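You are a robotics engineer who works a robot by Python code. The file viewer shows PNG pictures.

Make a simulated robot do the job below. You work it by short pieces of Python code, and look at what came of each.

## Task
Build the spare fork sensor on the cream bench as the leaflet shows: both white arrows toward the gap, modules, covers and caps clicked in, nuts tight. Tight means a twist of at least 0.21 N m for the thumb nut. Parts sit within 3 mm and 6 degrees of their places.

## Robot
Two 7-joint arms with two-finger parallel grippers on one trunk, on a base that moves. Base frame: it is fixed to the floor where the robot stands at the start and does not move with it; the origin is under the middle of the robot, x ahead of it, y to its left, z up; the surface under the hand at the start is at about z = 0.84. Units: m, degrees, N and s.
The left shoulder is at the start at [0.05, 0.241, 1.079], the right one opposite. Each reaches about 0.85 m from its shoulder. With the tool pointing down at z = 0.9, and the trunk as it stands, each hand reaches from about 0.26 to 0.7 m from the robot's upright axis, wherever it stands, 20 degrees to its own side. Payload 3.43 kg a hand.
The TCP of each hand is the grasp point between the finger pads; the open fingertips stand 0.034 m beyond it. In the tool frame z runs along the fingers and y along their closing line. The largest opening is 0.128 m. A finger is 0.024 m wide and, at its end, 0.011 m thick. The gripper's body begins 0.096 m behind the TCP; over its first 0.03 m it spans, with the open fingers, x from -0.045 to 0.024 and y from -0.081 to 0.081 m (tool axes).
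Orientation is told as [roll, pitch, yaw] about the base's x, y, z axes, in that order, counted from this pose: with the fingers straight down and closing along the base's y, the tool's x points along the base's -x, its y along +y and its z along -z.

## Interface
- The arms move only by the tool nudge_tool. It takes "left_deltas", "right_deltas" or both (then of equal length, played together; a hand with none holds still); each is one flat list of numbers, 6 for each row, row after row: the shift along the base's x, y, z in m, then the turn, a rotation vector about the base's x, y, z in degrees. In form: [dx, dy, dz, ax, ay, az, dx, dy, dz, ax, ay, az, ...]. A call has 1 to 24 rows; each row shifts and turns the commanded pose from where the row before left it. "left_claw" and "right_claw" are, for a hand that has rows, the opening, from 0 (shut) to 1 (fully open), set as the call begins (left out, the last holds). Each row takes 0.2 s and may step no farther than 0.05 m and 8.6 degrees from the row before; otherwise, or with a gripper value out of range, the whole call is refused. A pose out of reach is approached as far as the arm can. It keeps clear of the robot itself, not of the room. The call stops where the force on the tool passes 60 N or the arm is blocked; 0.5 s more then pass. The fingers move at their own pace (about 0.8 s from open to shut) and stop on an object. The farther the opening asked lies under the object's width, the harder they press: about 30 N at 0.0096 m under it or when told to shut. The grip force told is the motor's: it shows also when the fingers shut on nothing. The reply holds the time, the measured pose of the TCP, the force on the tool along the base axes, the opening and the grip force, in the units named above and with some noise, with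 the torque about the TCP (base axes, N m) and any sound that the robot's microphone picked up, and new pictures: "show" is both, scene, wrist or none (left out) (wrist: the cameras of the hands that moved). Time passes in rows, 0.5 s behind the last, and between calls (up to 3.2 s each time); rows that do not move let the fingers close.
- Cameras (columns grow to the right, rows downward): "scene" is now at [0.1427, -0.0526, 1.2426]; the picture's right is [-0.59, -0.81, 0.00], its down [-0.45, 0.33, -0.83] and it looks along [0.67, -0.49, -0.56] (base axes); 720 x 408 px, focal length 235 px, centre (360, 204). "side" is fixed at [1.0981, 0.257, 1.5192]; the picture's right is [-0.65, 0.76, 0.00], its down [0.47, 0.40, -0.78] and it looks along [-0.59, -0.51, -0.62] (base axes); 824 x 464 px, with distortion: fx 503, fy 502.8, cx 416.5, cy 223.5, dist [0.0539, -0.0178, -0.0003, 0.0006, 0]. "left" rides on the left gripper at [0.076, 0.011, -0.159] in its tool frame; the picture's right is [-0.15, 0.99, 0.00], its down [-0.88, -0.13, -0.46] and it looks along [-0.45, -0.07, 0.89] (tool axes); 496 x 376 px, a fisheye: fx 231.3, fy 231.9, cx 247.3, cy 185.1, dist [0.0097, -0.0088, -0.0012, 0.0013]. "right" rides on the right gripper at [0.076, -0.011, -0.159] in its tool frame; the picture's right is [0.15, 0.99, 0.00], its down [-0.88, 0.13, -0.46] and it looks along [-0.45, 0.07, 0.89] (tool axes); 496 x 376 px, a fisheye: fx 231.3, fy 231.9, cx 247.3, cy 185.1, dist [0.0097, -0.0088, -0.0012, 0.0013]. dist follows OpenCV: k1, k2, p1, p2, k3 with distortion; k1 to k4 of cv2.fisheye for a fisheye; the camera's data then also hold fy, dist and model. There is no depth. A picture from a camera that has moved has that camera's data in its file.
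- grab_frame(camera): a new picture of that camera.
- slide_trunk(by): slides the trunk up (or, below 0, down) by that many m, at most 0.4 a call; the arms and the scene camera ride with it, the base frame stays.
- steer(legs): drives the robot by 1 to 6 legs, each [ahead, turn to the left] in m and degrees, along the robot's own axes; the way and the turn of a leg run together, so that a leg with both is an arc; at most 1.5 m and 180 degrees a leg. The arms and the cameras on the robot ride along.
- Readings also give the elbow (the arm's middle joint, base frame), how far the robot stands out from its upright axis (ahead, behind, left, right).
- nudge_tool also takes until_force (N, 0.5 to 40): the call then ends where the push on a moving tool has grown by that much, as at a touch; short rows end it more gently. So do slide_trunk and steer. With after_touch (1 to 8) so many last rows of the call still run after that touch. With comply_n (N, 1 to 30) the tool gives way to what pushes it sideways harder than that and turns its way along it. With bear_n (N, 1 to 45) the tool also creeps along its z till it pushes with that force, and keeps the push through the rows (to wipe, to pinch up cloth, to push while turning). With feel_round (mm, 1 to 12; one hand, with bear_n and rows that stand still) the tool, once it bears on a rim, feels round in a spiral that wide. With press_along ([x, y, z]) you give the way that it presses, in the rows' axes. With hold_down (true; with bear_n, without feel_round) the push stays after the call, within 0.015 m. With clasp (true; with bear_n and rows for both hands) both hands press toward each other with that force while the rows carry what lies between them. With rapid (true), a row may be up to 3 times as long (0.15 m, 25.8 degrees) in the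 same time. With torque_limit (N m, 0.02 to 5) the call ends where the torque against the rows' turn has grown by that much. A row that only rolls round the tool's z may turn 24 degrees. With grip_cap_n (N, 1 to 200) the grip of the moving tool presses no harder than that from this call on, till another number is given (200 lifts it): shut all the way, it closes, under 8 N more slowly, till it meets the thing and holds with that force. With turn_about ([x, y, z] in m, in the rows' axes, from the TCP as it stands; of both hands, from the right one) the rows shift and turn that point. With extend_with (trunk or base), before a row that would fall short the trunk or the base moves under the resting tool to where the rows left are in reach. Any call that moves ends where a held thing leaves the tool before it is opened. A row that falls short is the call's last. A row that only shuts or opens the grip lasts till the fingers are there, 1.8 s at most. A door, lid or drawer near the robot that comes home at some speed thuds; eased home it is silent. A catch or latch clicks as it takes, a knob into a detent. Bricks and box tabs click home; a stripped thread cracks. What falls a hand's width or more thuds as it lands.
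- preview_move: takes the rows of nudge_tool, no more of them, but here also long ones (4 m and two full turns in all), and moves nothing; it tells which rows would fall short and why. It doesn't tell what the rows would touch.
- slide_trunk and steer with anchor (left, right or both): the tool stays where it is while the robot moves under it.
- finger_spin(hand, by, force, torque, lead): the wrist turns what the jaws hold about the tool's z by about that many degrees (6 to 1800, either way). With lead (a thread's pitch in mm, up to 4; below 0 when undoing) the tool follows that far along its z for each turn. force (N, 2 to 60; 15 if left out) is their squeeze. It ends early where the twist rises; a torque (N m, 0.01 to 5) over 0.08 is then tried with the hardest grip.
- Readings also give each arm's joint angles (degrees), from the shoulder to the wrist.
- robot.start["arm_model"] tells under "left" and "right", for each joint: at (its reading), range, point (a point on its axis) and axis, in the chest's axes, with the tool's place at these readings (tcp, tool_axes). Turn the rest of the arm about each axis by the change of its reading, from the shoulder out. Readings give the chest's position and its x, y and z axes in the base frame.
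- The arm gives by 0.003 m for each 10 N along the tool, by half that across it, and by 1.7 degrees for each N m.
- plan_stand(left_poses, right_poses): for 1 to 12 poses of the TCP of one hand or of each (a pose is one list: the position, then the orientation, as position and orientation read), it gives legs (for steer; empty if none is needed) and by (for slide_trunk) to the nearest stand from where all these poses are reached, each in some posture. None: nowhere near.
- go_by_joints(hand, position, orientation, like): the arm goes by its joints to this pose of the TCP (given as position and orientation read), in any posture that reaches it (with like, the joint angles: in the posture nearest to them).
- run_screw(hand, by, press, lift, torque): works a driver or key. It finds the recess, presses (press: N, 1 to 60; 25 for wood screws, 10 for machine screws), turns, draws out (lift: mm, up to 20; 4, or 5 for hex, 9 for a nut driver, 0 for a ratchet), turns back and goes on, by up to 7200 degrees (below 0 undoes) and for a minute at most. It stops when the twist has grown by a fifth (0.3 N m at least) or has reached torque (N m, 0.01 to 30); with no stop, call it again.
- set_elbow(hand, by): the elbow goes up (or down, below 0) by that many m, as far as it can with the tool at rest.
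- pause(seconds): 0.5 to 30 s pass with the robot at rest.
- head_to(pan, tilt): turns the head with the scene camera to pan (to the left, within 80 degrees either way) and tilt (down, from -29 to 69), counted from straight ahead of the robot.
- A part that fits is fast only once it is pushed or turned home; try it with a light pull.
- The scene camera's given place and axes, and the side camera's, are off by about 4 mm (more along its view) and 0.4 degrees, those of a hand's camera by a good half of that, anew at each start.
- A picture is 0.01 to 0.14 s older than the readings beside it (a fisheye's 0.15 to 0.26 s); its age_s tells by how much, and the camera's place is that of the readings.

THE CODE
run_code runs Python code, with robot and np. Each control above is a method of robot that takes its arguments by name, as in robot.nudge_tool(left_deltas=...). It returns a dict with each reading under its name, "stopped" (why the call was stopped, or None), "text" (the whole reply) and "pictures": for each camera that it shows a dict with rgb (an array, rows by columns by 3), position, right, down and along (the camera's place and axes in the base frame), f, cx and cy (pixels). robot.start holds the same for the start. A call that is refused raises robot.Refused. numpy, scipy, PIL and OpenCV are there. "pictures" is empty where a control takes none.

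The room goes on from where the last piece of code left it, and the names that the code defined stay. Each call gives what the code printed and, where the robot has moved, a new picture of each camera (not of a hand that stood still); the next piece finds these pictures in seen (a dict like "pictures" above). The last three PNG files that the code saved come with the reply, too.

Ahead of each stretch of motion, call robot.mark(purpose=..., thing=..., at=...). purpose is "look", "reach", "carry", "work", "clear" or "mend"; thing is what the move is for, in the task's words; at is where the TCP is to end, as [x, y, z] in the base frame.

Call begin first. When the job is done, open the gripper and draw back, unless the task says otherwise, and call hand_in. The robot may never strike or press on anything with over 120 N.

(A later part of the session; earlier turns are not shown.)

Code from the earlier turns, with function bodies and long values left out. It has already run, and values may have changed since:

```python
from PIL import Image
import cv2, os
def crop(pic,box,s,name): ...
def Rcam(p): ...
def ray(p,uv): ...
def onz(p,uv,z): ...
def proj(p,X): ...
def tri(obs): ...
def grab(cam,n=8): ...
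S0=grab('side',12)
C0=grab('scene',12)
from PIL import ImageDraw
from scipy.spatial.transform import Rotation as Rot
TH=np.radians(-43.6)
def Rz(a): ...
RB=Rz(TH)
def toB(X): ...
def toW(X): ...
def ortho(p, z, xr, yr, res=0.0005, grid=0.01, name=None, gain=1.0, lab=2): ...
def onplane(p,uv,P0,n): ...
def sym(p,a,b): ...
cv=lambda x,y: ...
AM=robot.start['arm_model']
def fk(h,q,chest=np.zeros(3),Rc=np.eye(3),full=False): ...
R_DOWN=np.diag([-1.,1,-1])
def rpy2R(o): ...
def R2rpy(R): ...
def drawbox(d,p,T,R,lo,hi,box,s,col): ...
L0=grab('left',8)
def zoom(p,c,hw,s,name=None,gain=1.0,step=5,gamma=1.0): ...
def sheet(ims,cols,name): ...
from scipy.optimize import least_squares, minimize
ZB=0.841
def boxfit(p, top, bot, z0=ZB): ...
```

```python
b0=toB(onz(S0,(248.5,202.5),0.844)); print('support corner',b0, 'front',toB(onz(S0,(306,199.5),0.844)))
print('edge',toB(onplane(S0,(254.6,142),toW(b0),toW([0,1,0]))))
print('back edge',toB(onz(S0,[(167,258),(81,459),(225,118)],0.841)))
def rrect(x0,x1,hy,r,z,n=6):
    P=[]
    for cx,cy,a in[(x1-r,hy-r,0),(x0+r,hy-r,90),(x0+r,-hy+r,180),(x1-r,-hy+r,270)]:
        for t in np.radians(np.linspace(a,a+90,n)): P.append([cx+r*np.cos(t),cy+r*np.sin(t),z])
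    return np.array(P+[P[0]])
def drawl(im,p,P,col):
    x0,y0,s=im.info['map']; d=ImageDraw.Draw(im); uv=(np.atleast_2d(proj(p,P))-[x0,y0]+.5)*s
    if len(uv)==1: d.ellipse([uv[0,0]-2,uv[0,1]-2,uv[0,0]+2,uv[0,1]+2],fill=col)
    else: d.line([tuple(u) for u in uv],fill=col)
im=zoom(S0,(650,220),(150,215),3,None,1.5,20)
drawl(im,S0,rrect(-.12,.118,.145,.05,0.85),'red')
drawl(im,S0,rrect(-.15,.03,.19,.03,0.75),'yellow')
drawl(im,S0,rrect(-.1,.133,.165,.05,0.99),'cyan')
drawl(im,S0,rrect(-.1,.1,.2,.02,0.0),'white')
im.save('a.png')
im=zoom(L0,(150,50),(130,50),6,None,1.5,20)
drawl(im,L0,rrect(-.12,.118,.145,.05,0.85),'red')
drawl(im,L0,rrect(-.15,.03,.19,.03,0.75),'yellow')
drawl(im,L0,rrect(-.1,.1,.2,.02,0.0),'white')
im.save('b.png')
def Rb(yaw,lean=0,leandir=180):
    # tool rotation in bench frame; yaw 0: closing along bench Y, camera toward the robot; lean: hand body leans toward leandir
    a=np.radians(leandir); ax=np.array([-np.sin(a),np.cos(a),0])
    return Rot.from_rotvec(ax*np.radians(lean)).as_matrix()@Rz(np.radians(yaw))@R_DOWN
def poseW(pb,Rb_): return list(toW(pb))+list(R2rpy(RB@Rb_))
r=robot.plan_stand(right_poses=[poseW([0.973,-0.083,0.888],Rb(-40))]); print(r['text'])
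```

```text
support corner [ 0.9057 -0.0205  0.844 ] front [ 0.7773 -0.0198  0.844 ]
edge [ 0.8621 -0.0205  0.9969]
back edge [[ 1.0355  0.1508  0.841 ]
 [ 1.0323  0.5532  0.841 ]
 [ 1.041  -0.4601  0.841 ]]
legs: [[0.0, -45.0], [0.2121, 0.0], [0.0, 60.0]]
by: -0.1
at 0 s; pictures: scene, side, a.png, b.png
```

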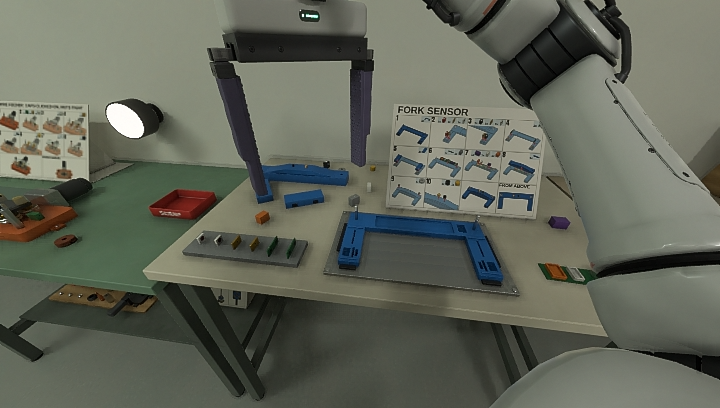

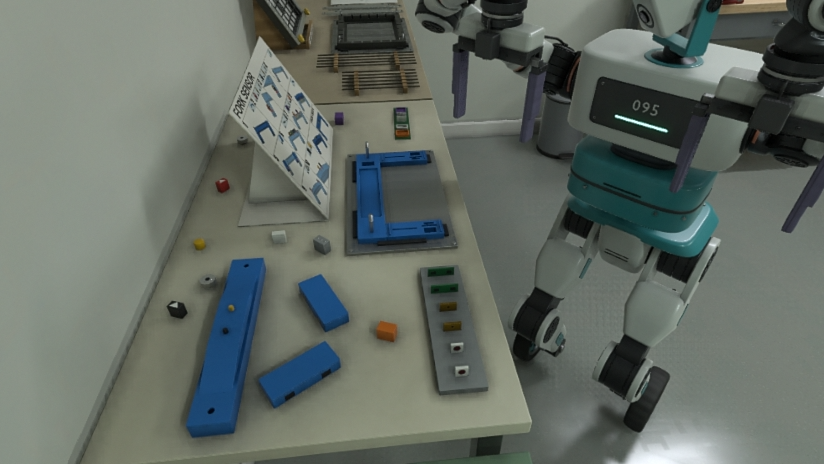

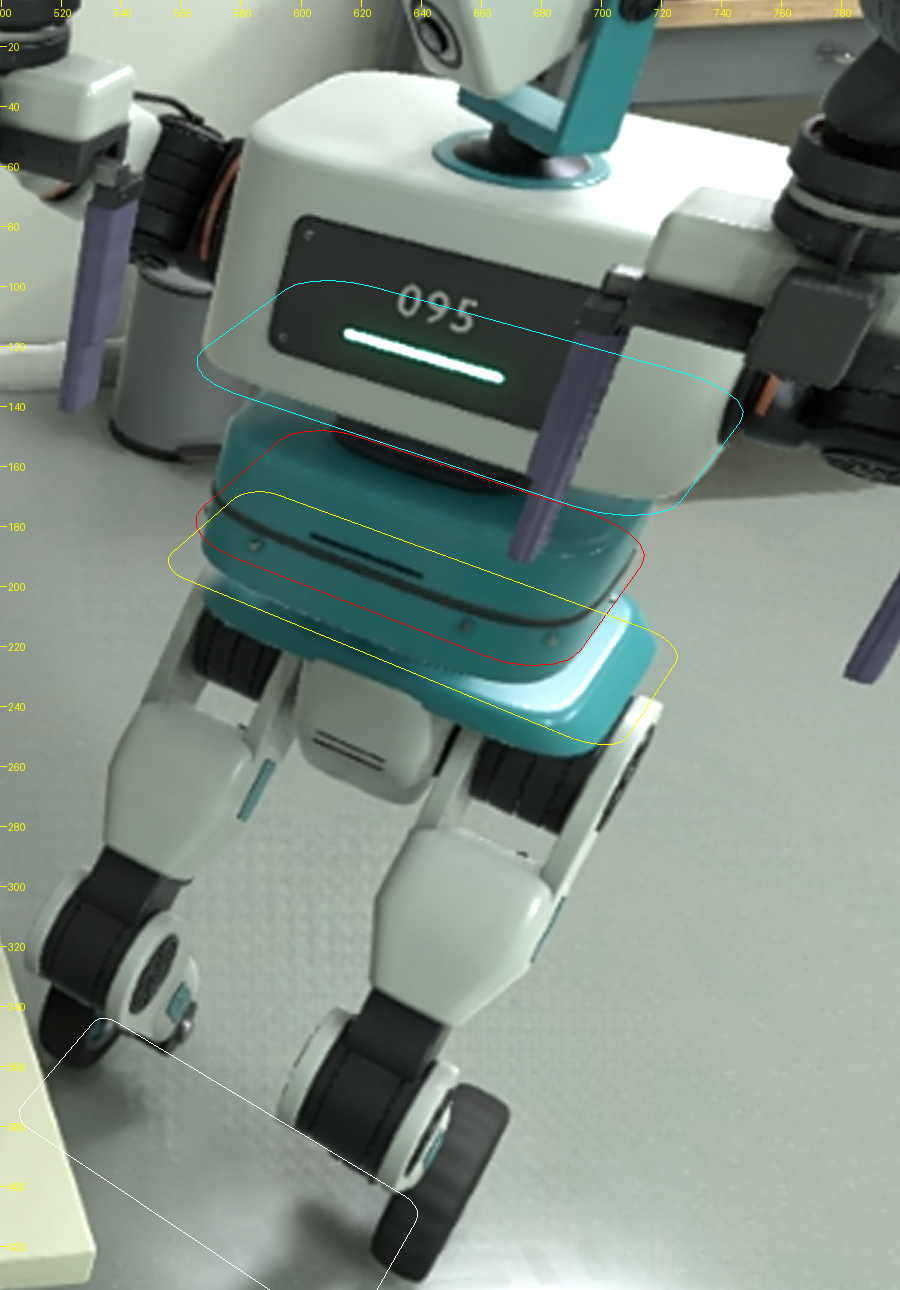

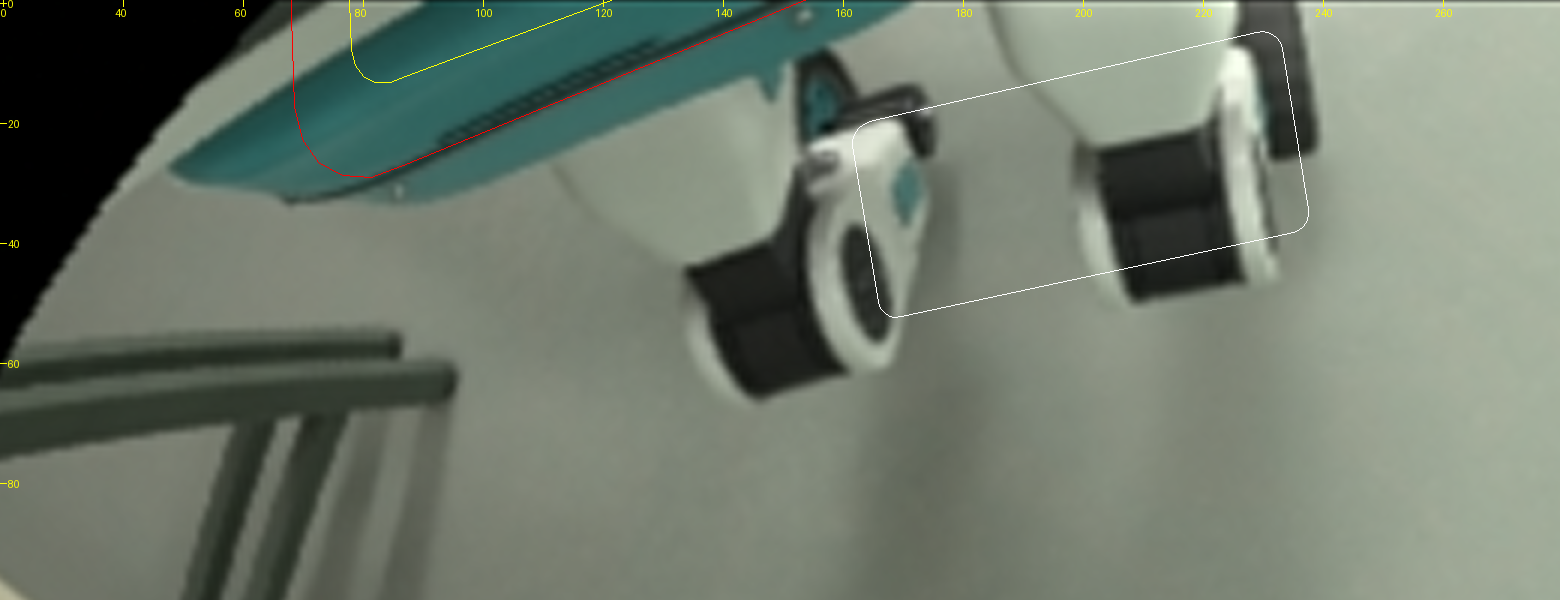

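```python
def chestB(X,Y,hd,z): return np.array([X,Y,z]),Rz(np.radians(hd))
def ik(h,T,R,ch,Rc,q0,elbow_w=0.0,ez=None,it=60):
    rg=np.array(AM[h]['range']); q0=np.clip(np.array(q0,float),rg[:,0]+2.1,rg[:,1]-2.1)
    def f(q):
        t,Rt,P,A=fk(h,q,ch,Rc,True)
        r=list((t-T)*1000)+list(Rot.from_matrix(Rt@R.T).as_rotvec()*300)+list((q-q0)*0.002)
        if ez is not None: r.append((P[3,2]-ez)*elbow_w)
        return r
    s=least_squares(f,q0,bounds=(rg[:,0]+2,rg[:,1]-2),max_nfev=it)
    return s.x,np.linalg.norm(s.fun[:6])
# leaflet as point cloud (bench frame)
LP=[]
for y in np.arange(-0.358,0.064,0.006):
    for s in np.linspace(0,1,50): LP.append([0.725+0.150*s+0.003,y,0.846+0.259*s])
for y in np.arange(-0.275,-0.019,0.006):
    for s in np.linspace(0,1,30): LP.append([0.907-0.06*s,y,0.844+0.21*s])
LP=np.array(LP)
def segd(P,a,b):
    t=np.clip((P-a)@(b-a)/np.dot(b-a,b-a),0,1); return np.linalg.norm(P-a-t[:,None]*(b-a),axis=1).min()
HB={'body':((-.024,-.071,-.16),(.024,.071,-.096)),'motor':((-.045,-.02,-.14),(0,.02,-.096)),'cam':((.02,-.03,-.19),(.095,.03,-.14)),'fing':((-.012,-.04,-.096),(.012,.04,.034))}
import itertools
def clear(T,R,P=None):
    out={}; L=(LP-T)@R
    for k,(lo,hi) in HB.items():
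        d=np.linalg.norm(np.maximum(np.maximum(np.array(lo)-L,L-np.array(hi)),0),axis=1).min()
        C=np.array(list(itertools.product(*zip(lo,hi))))@R.T+T
        out[k]=(round(d*1000),round((1.037-C[:,0].max())*1000))
    w=T-R[:,2]*0.236
    out['wrist axis']=(round(1000*segd(LP,T-R[:,2]*.16,w)),round(1000*(1.037-w[0])))
    if P is not None: out['forearm axis']=round(1000*segd(LP,P[3],P[5]))
    return out
for X,Y,hd in[(0.225,0,45),(0.24,0,45),(0.24,0,55),(0.24,0.05,45),(0.25,0,50)]:
  for yaw,lean,ld in[(50,0,180),(50,7,230),(-40,6,140)]:
    ch,Rc=chestB(X,Y,hd,1.225); T=np.array([0.971,-0.084,0.888]);R=Rb(yaw,lean,ld)
    q,e=ik('right',T,R,ch,Rc,[110,45,-100,50,-60,70,-100],20,1.6)
    t,Rt,P,A=fk('right',q,ch,Rc,True); print((X,Y,hd,yaw,lean),np.round(q),round(e,1),'elbow',P[3].round(3),clear(T,R,P))
```

```text
(0.225, 0, 45, 50, 0) [ 102.   71. -126.   80.  -90.   65. -170.] 63.7 elbow [ 0.717 -0.257  1.237] {'body': (33, -4), 'motor': (85, 22), 'cam': (21, 56), 'fing': (28, 28), 'wrist axis': (93, 66), 'forearm axis': 29}
(0.225, 0, 45, 50, 7) [ 110.   74. -136.   83.  -90.   56. -170.] 56.5 elbow [ 0.708 -0.273  1.246] {'body': (25, 4), 'motor': (78, 29), 'cam': (15, 67), 'fing': (30, 25), 'wrist axis': (76, 84), 'forearm axis': 21}
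(0.225, 0, 45, -40, 6) [ 109.   62. -145.   65.  -70.   60. -100.] 0.1 elbow [ 0.729 -0.215  1.261] {'body': (30, 10), 'motor': (80, 27), 'cam': (8, 73), 'fing': (33, 28), 'wrist axis': (75, 85), 'forearm axis': 54}
(0.24, 0, 45, 50, 0) [ 103.   72. -126.   82.  -90.   65. -170.] 56.0 elbow [ 0.729 -0.263  1.238] {'body': (33, -4), 'motor': (85, 22), 'cam': (21, 56), 'fing': (28, 28), 'wrist axis': (93, 66), 'forearm axis': 34}
(0.24, 0, 45, 50, 7) [ 113.   75. -139.   86.  -90.   56. -170.] 49.3 elbow [ 0.72  -0.28   1.247] {'body': (25, 4), 'motor': (78, 29), 'cam': (15, 67), 'fing': (30, 25), 'wrist axis': (76, 84), 'forearm axis': 26}
(0.24, 0, 45, -40, 6) [ 111.   64. -145.   71.  -74.   60.  -96.] 0.1 elbow [ 0.74  -0.228  1.263] {'body': (30, 10), 'motor': (80, 27), 'cam': (8, 73), 'fing': (33, 28), 'wrist axis': (75, 85), 'forearm axis': 56}
(0.24, 0, 55, 50, 0) [ -15.   97.  -12.   88.  -90.   63. -170.] 55.6 elbow [ 0.734 -0.252  1.251] {'body': (33, -4), 'motor': (85, 22), 'cam': (21, 56), 'fing': (28, 28), 'wrist axis': (93, 66), 'forearm axis': 36}
(0.24, 0, 55, 50, 7) [   9.   99.  -39.   92.  -90.   53. -170.] 50.2 elbow [ 0.724 -0.266  1.263] {'body': (25, 4), 'motor': (78, 29), 'cam': (15, 67), 'fing': (30, 25), 'wrist axis': (76, 84), 'forearm axis': 27}
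(0.24, 0, 55, -40, 6) [ 124.   88. -145.   79.  -91.   69.  -93.] 0.2 elbow [ 0.736 -0.251  1.225] {'body': (30, 10), 'motor': (80, 27), 'cam': (8, 73), 'fing': (33, 28), 'wrist axis': (75, 85), 'forearm axis': 48}
(0.24, 0.05, 45, 50, 0) [ 118.   76. -145.   86.  -91.   62. -170.] 68.6 elbow [ 0.715 -0.238  1.25 ] {'body': (33, -4), 'motor': (85, 22), 'cam': (21, 56), 'fing': (28, 28), 'wrist axis': (93, 66), 'forearm axis': 27}
(0.24, 0.05, 45, 50, 7) [ 120.   81. -145.   89.  -95.   57. -170.] 63.3 elbow [ 0.703 -0.259  1.24 ] {'body': (25, 4), 'motor': (78, 29), 'cam': (15, 67), 'fing': (30, 25), 'wrist axis': (76, 84), 'forearm axis': 18}
(0.24, 0.05, 45, -40, 6) [ 114.   72. -145.   72.  -78.   62. -100.] 0.1 elbow [ 0.726 -0.216  1.255] {'body': (30, 10), 'motor': (80, 27), 'cam': (8, 73), 'fing': (33, 28), 'wrist axis': (75, 85), 'forearm axis': 53}
(0.25, 0, 50, 50, 0) [ 120.   80. -145.   86.  -90.   65. -170.] 50.1 elbow [ 0.74  -0.263  1.243] {'body': (33, -4), 'motor': (85, 22), 'cam': (21, 56), 'fing': (28, 28), 'wrist axis': (93, 66), 'forearm axis': 39}
(0.25, 0, 50, 50, 7) [ 123.   86. -145.   90.  -95.   61. -170.] 45.1 elbow [ 0.727 -0.286  1.23 ] {'body': (25, 4), 'motor': (78, 29), 'cam': (15, 67), 'fing': (30, 25), 'wrist axis': (76, 84), 'forearm axis': 29}
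(0.25, 0, 50, -40, 6) [ 118.   77. -145.   78.  -84.   64.  -92.] 0.1 elbow [ 0.747 -0.249  1.248] {'body': (30, 10), 'motor': (80, 27), 'cam': (8, 73), 'fing': (33, 28), 'wrist axis': (75, 85), 'forearm axis': 54}
at 0 s; pictures: none, as the robot has not moved
```

```python
def best_posture(h,T,R,ch,Rc,q0):
    res=[]
    q=np.array(q0,float)
    for ez in np.arange(1.20,1.40,0.02):
        q,e=ik(h,T,R,ch,Rc,q,100,ez)
        if e<1:
            t,Rt,P,A=fk(h,q,ch,Rc,True); res.append((round(1000*segd(LP,P[3],P[5])),np.round(q),P[3].round(3)))
    return max(res,key=lambda r:r[0]) if res else None
T=np.array([0.971,-0.084,0.888])
for h,X,Y,hd,yaw,lean,ld in[('right',0.24,0,30,-40,5,140),('right',0.25,0,35,-40,5,140),('right',0.25,-0.05,35,-40,5,140),('right',0.24,0,45,-40,3,140),('right',0.27,0,25,-40,5,140),('right',0.28,0,20,-40,5,140),('right',0.28,0,35,-40,5,140),
   ('left',0.24,0,-45,50,7,230),('left',0.24,0,-55,50,7,230),('left',0.24,-0.05,-45,50,7,230),('left',0.26,0,-50,50,7,230),('left',0.24,0,-45,-40,5,140),('left',0.24,0,-60,-40,5,140),('left',0.22,0,-75,-40,5,140),('left',0.22,0.05,-90,-40,5,140)]:
    ch,Rc=chestB(X,Y,hd,1.225)
    print(h,X,Y,hd,yaw,lean,best_posture(h,T,Rb(yaw,lean,ld),ch,Rc,[110,45,-100,50,-60,70,-100]))
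```

```text
right 0.24 0 30 -40 5 (53, array([ 100.,   34., -145.,   49.,  -52.,   60., -108.]), array([ 0.713, -0.192,  1.254]))
right 0.25 0 35 -40 5 (58, array([ 105.,   45., -145.,   62.,  -61.,   58., -101.]), array([ 0.734, -0.214,  1.268]))
right 0.25 -0.05 35 -40 5 (57, array([ 103.,   37., -145.,   57.,  -57.,   59.,  -99.]), array([ 0.737, -0.222,  1.265]))
right 0.24 0 45 -40 3 (60, array([ 110.,   64., -144.,   68.,  -69.,   61., -100.]), array([ 0.74 , -0.227,  1.26 ]))
right 0.27 0 25 -40 5 (56, array([ 101.,   28., -145.,   54.,  -53.,   58., -104.]), array([ 0.725, -0.205,  1.263]))
right 0.28 0 20 -40 5 (54, array([  99.,   20., -145.,   49.,  -50.,   60., -106.]), array([ 0.718, -0.2  ,  1.256]))
right 0.28 0 35 -40 5 (62, array([ 109.,   49., -145.,   72.,  -68.,   57.,  -93.]), array([ 0.758, -0.237,  1.278]))
left 0.24 0 -45 50 7 (55, array([ 100.,   35., -145.,   50.,  -55.,   62.,  -82.]), array([0.748, 0.071, 1.254]))
left 0.24 0 -55 50 7 (60, array([ 107.,   55., -145.,   65.,  -68.,   61.,  -75.]), array([0.774, 0.089, 1.265]))
left 0.24 -0.05 -45 50 7 (58, array([ 104.,   44., -145.,   59.,  -62.,   60.,  -81.]), array([0.754, 0.069, 1.265]))
left 0.26 0 -50 50 7 (62, array([ 106.,   47., -145.,   65.,  -66.,   60.,  -73.]), array([0.783, 0.093, 1.271]))
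left 0.24 0 -45 -40 5 (51, array([  93.,   48., -119.,   56.,  -74.,   64., -170.]), array([0.757, 0.131, 1.225]))
left 0.24 0 -60 -40 5 (61, array([ 115.,   72., -145.,   73.,  -73.,   58., -166.]), array([0.778, 0.133, 1.255]))
left 0.22 0 -75 -40 5 None
left 0.22 0.05 -90 -40 5 None
at 0 s; pictures: none, as the robot has not moved
```

```python
LAST={}
def upd(r):
    for k,v in r.items():
        if k not in('pictures','text'): LAST[k]=v
    return r
upd(robot.start)
def baseB():
    x,y,h=LAST['robot x, y, heading']; p=toB([x,y,0]); return np.array([p[0],p[1],h-np.degrees(TH)])
robot.mark(purpose='reach',thing='red module',at=[float(v) for v in toW([0.971,-0.084,0.888])])
r=upd(robot.steer(legs=[[0,-43.5],[0.245,0]])); print(r['text'])
r=upd(robot.head_to(pan=-5,tilt=48)); print(baseB())
```

```text
clock: 4.1
left_position: [0.5978, -0.2922, 1.1301]
left_orientation: [0.0, 0.0, -44.1]
left_wrist_force: [-0.9, -0.1, 0.4]
left_ft_torque: [0.0, 0.04, -0.01]
left_width: 0.1279
left_finger_force: 0.1
left_joint angles: [127.2, 41.7, -85.8, 94.0, -57.7, 115.2, -119.1]
left_elbow: [0.653, -0.0273, 1.2285]
right_position: [0.3473, -0.5744, 1.1326]
right_orientation: [0.1, 0.0, -44.2]
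right_wrist_force: [-1.1, 0.5, -0.6]
right_ft_torque: [-0.01, -0.02, -0.03]
right_width: 0.128
right_finger_force: 0.0
right_joint angles: [124.6, 34.7, -83.5, 88.7, -59.6, 115.2, -117.3]
right_elbow: [0.0873, -0.6427, 1.2303]
trunk travel left (down, up): [-0.25, 0.151]
robot x, y, heading: [0.1753, -0.1668, -44.0]
stands out: [0.452, 0.28, 0.496, 0.466]
chest position: [0.1747, -0.1689, 1.0785]
chest axes: [[0.7169, -0.6972, -0.0002], [0.6972, 0.7169, 0.0], [0.0001, -0.0001, 1.0]]
head pan, tilt: [-35.9, 33.7]
[ 0.2425  0.0001 -0.4   ]
at 5 s; pictures: scene, right, left, side
```

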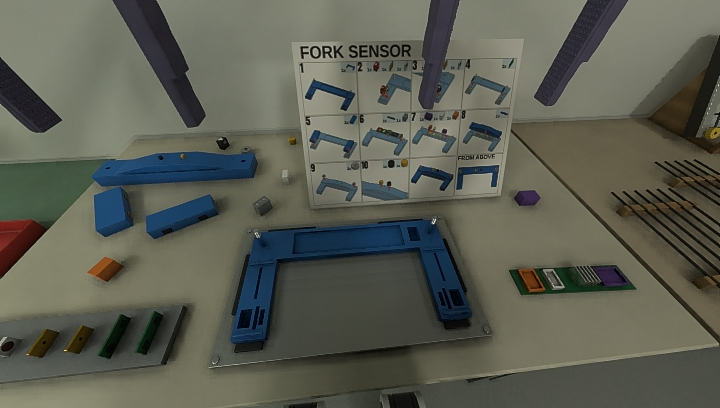

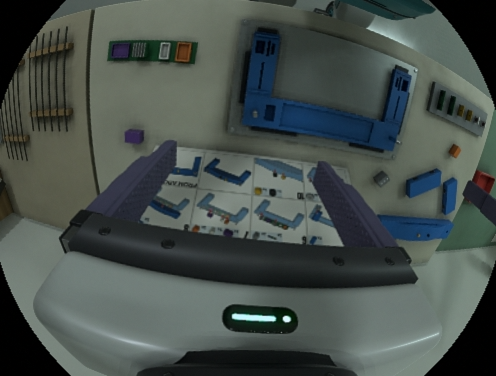

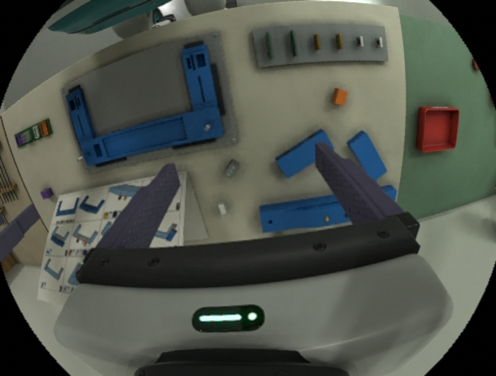

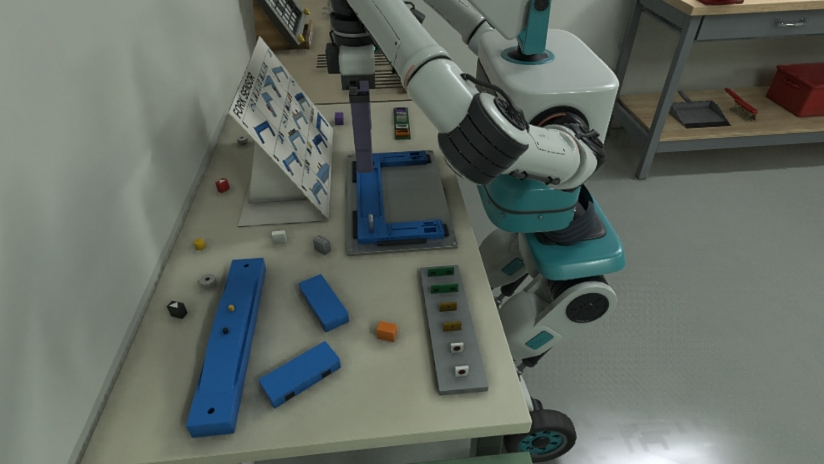

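```python
S1=grab('side',8); C1=grab('scene',12); R1=grab('right',12); L1=grab('left',12); ST1=dict(LAST)
zoom(C1,(408,125),(120,90),6,'a.png',1.4,20)
zoom(C1,(350,290),(150,85),5,'b.png',1.5,20)
zoom(S1,(450,100),(140,100),6,'c.png',1.3,20)
```

```text
at 5 s; pictures: a.png, b.png, c.png
```

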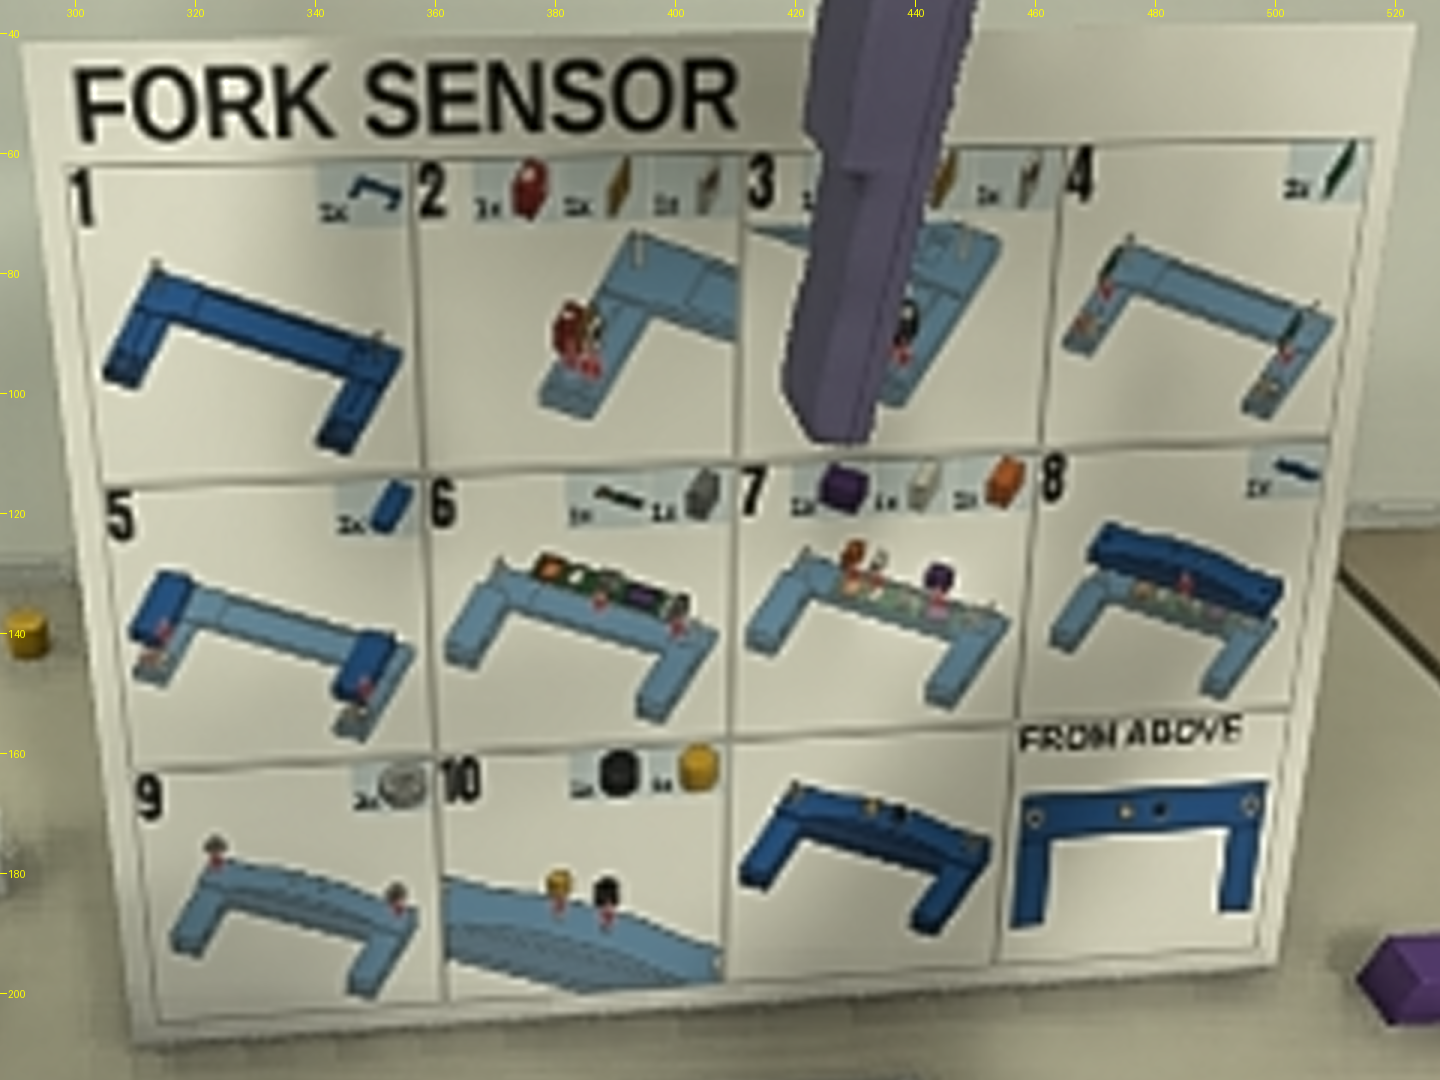

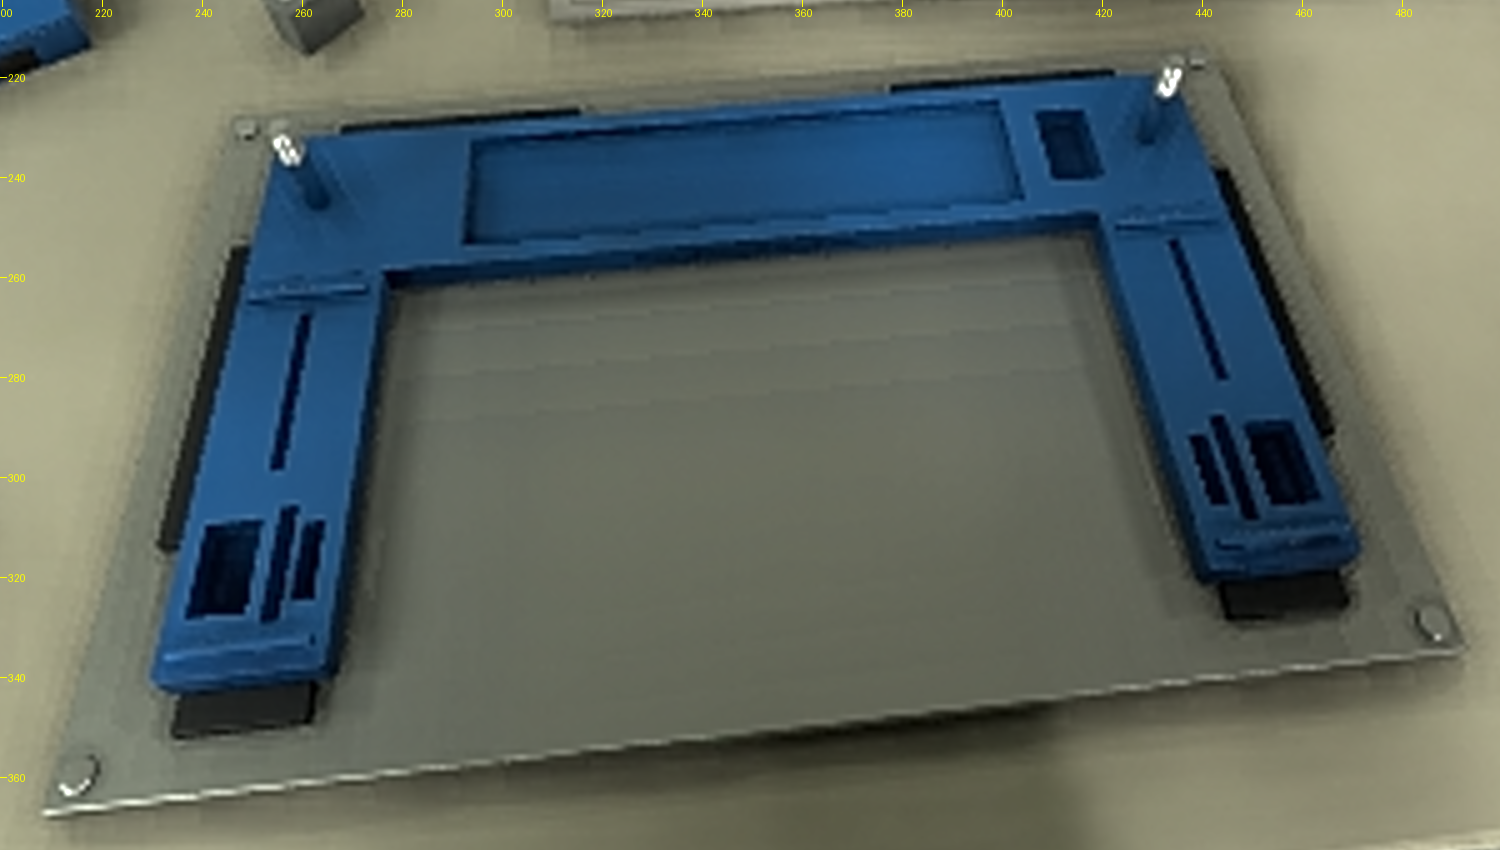

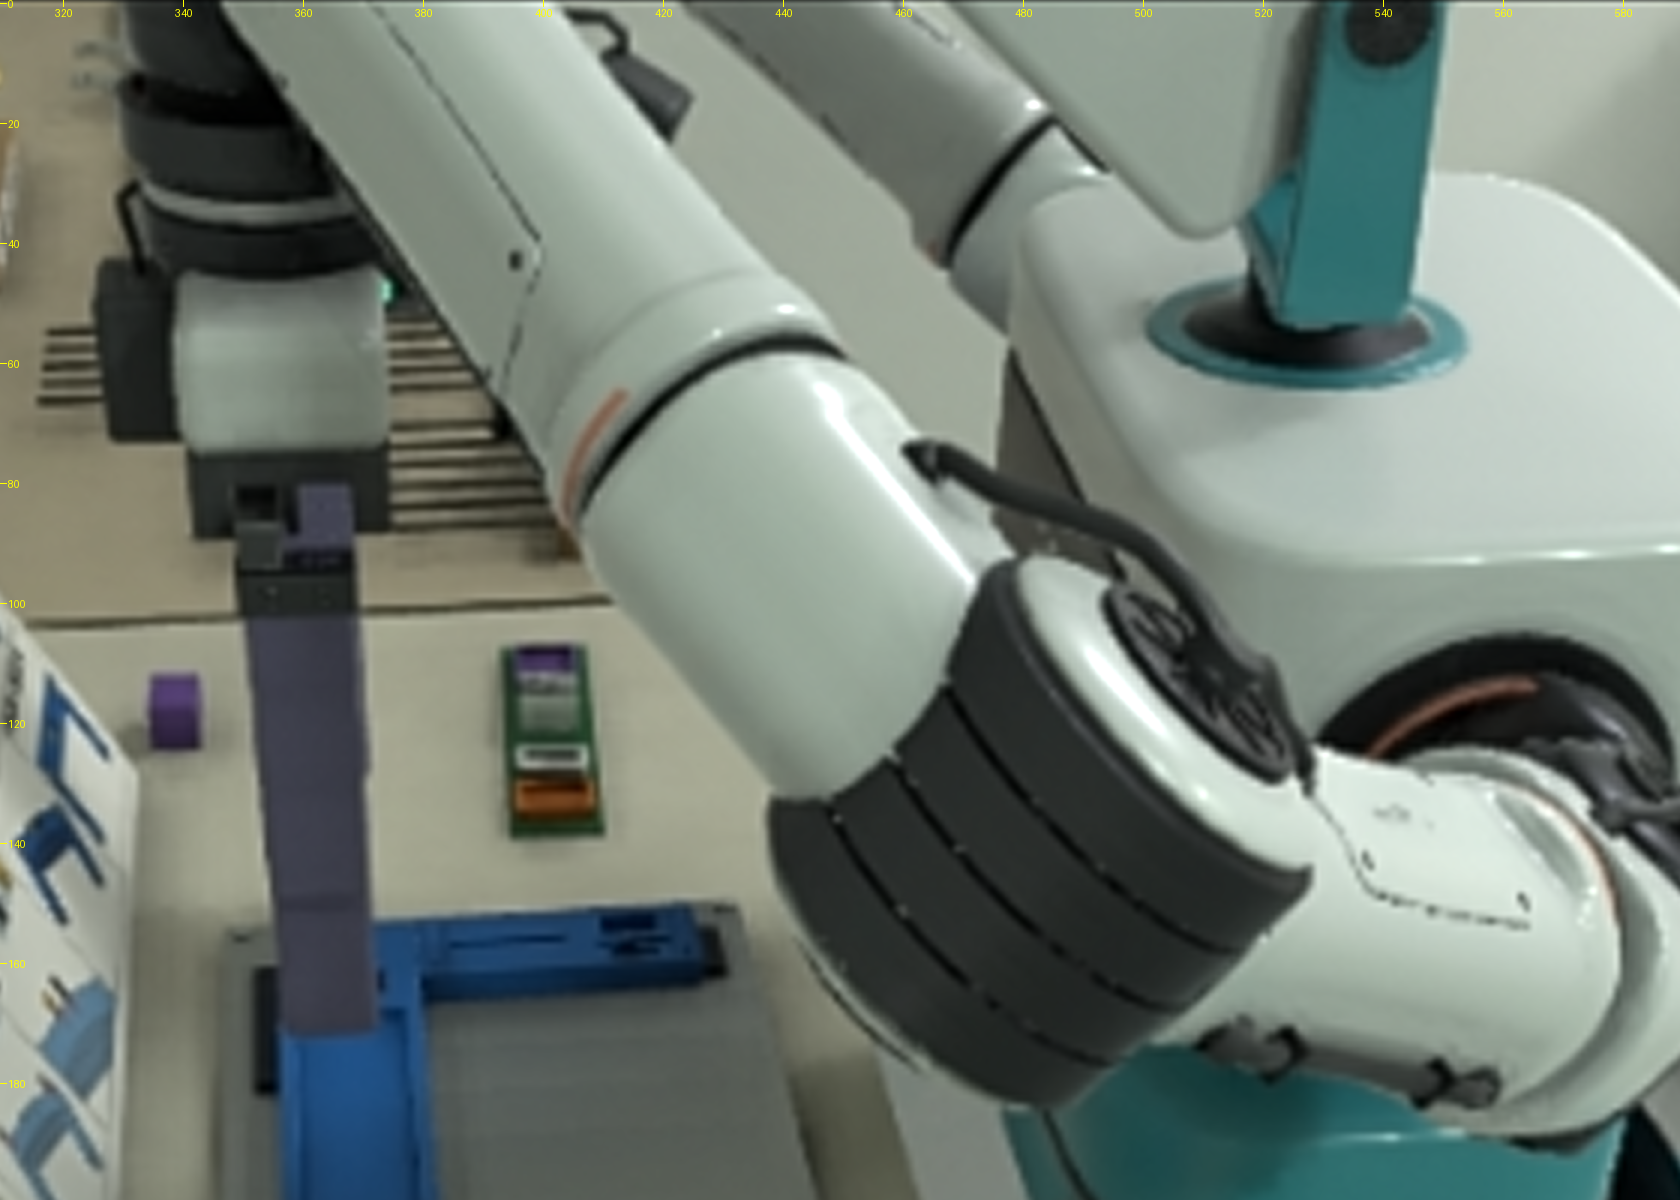

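```python
T=np.array(ST1['left_position']);R=rpy2R(ST1['left_orientation'])
for yy in(0.0,0.011,0.03):
    print(yy,[((onplane(S1,uv,T+R@[0,yy,0],R[:,1])-T)@R).round(3) for uv in[(424.5,16),(421,23),(412,7),(410,2.5)]])
print('body',[((onplane(S1,uv,T+R@[0,0.068,0],R[:,1])-T)@R).round(3) for uv in[(341,89),(374.5,88),(339,55),(374,55)]])
print('motor',[((onplane(S1,uv,T+R@[0,0.018,0],R[:,1])-T)@R).round(3) for uv in[(327,73),(325,44)]])
print('flange',[((onplane(S1,uv,T,R[:,1])-T)@R).round(3) for uv in[(330,20),(333,35),(331,3)]])
print('finger',[((onplane(S1,uv,T+R@[0,0.075,0],R[:,1])-T)@R).round(3) for uv in[(356.5,171.5),(372.5,171.5),(356,151),(372,151)]])
ch=np.array(ST1['chest position']);Rc=np.array(ST1['chest axes']).T
t,Rt,P,A=fk('left',ST1['left_joint angles'],ch,Rc,True); print(t,T)
def linedist(p,uv,a,b):
    d=ray(p,uv)[0];e=(b-a)/np.linalg.norm(b-a);n=np.cross(d,e);n/=np.linalg.norm(n)
    s=np.linalg.lstsq(np.c_[d,-e],a-p['position'],rcond=None)[0]; return round(abs((a-p['position'])@n),4),round(s[1],3)
for uv in[(346.5,0),(399,0),(380,48),(420,26),(404,85),(450,58)]: print(uv,linedist(S1,uv,P[5],P[3]))
sheet([zoom(C1,(90,340),(90,40),8,None,1.6,10),zoom(L1,(320,45),(75,32),10,None,1.6,10)],1,'a.png')
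sheet([zoom(C1,(175,190),(90,55),7,None,1.6,10),zoom(C1,(570,277),(80,30),8,None,1.6,10)],1,'b.png')
sheet([zoom(R1,(152,52),(55,22),12,None,1.6,10),zoom(L1,(325,185),(80,60),8,None,1.6,10)],1,'c.png')
```

```text
0.0 [array([ 0.102, -0.   , -0.174]), array([ 0.097,  0.   , -0.164]), array([ 0.084, -0.   , -0.186]), array([ 0.081, -0.   , -0.192])]
0.011 [array([ 0.101,  0.011, -0.177]), array([ 0.096,  0.011, -0.168]), array([ 0.083,  0.011, -0.189]), array([ 0.081,  0.011, -0.195])]
0.03 [array([ 0.099,  0.03 , -0.182]), array([ 0.094,  0.03 , -0.173]), array([ 0.082,  0.03 , -0.194]), array([ 0.079,  0.03 , -0.2  ])]
body [array([-0.021,  0.068, -0.1  ]), array([ 0.025,  0.068, -0.099]), array([-0.019,  0.068, -0.147]), array([ 0.027,  0.068, -0.145])]
motor [array([-0.042,  0.018, -0.103]), array([-0.04 ,  0.018, -0.145])]
flange [array([-0.031, -0.   , -0.171]), array([-0.029, -0.   , -0.151]), array([-0.027, -0.   , -0.194])]
finger [array([-0.01 ,  0.075,  0.032]), array([0.015, 0.075, 0.033]), array([-0.008,  0.075, -0.005]), array([ 0.016,  0.075, -0.003])]
[ 0.5986 -0.2915  1.1294] [ 0.5981 -0.2924  1.1302]
(346.5, 0) (np.float64(0.026), np.float64(0.034))
(399, 0) (np.float64(0.0266), np.float64(0.087))
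(380, 48) (np.float64(0.0283), np.float64(0.12))
(420, 26) (np.float64(0.0273), np.float64(0.134))
(404, 85) (np.float64(0.0318), np.float64(0.182))
(450, 58) (np.float64(0.0318), np.float64(0.195))
at 5 s; pictures: a.png, b.png, c.png
```

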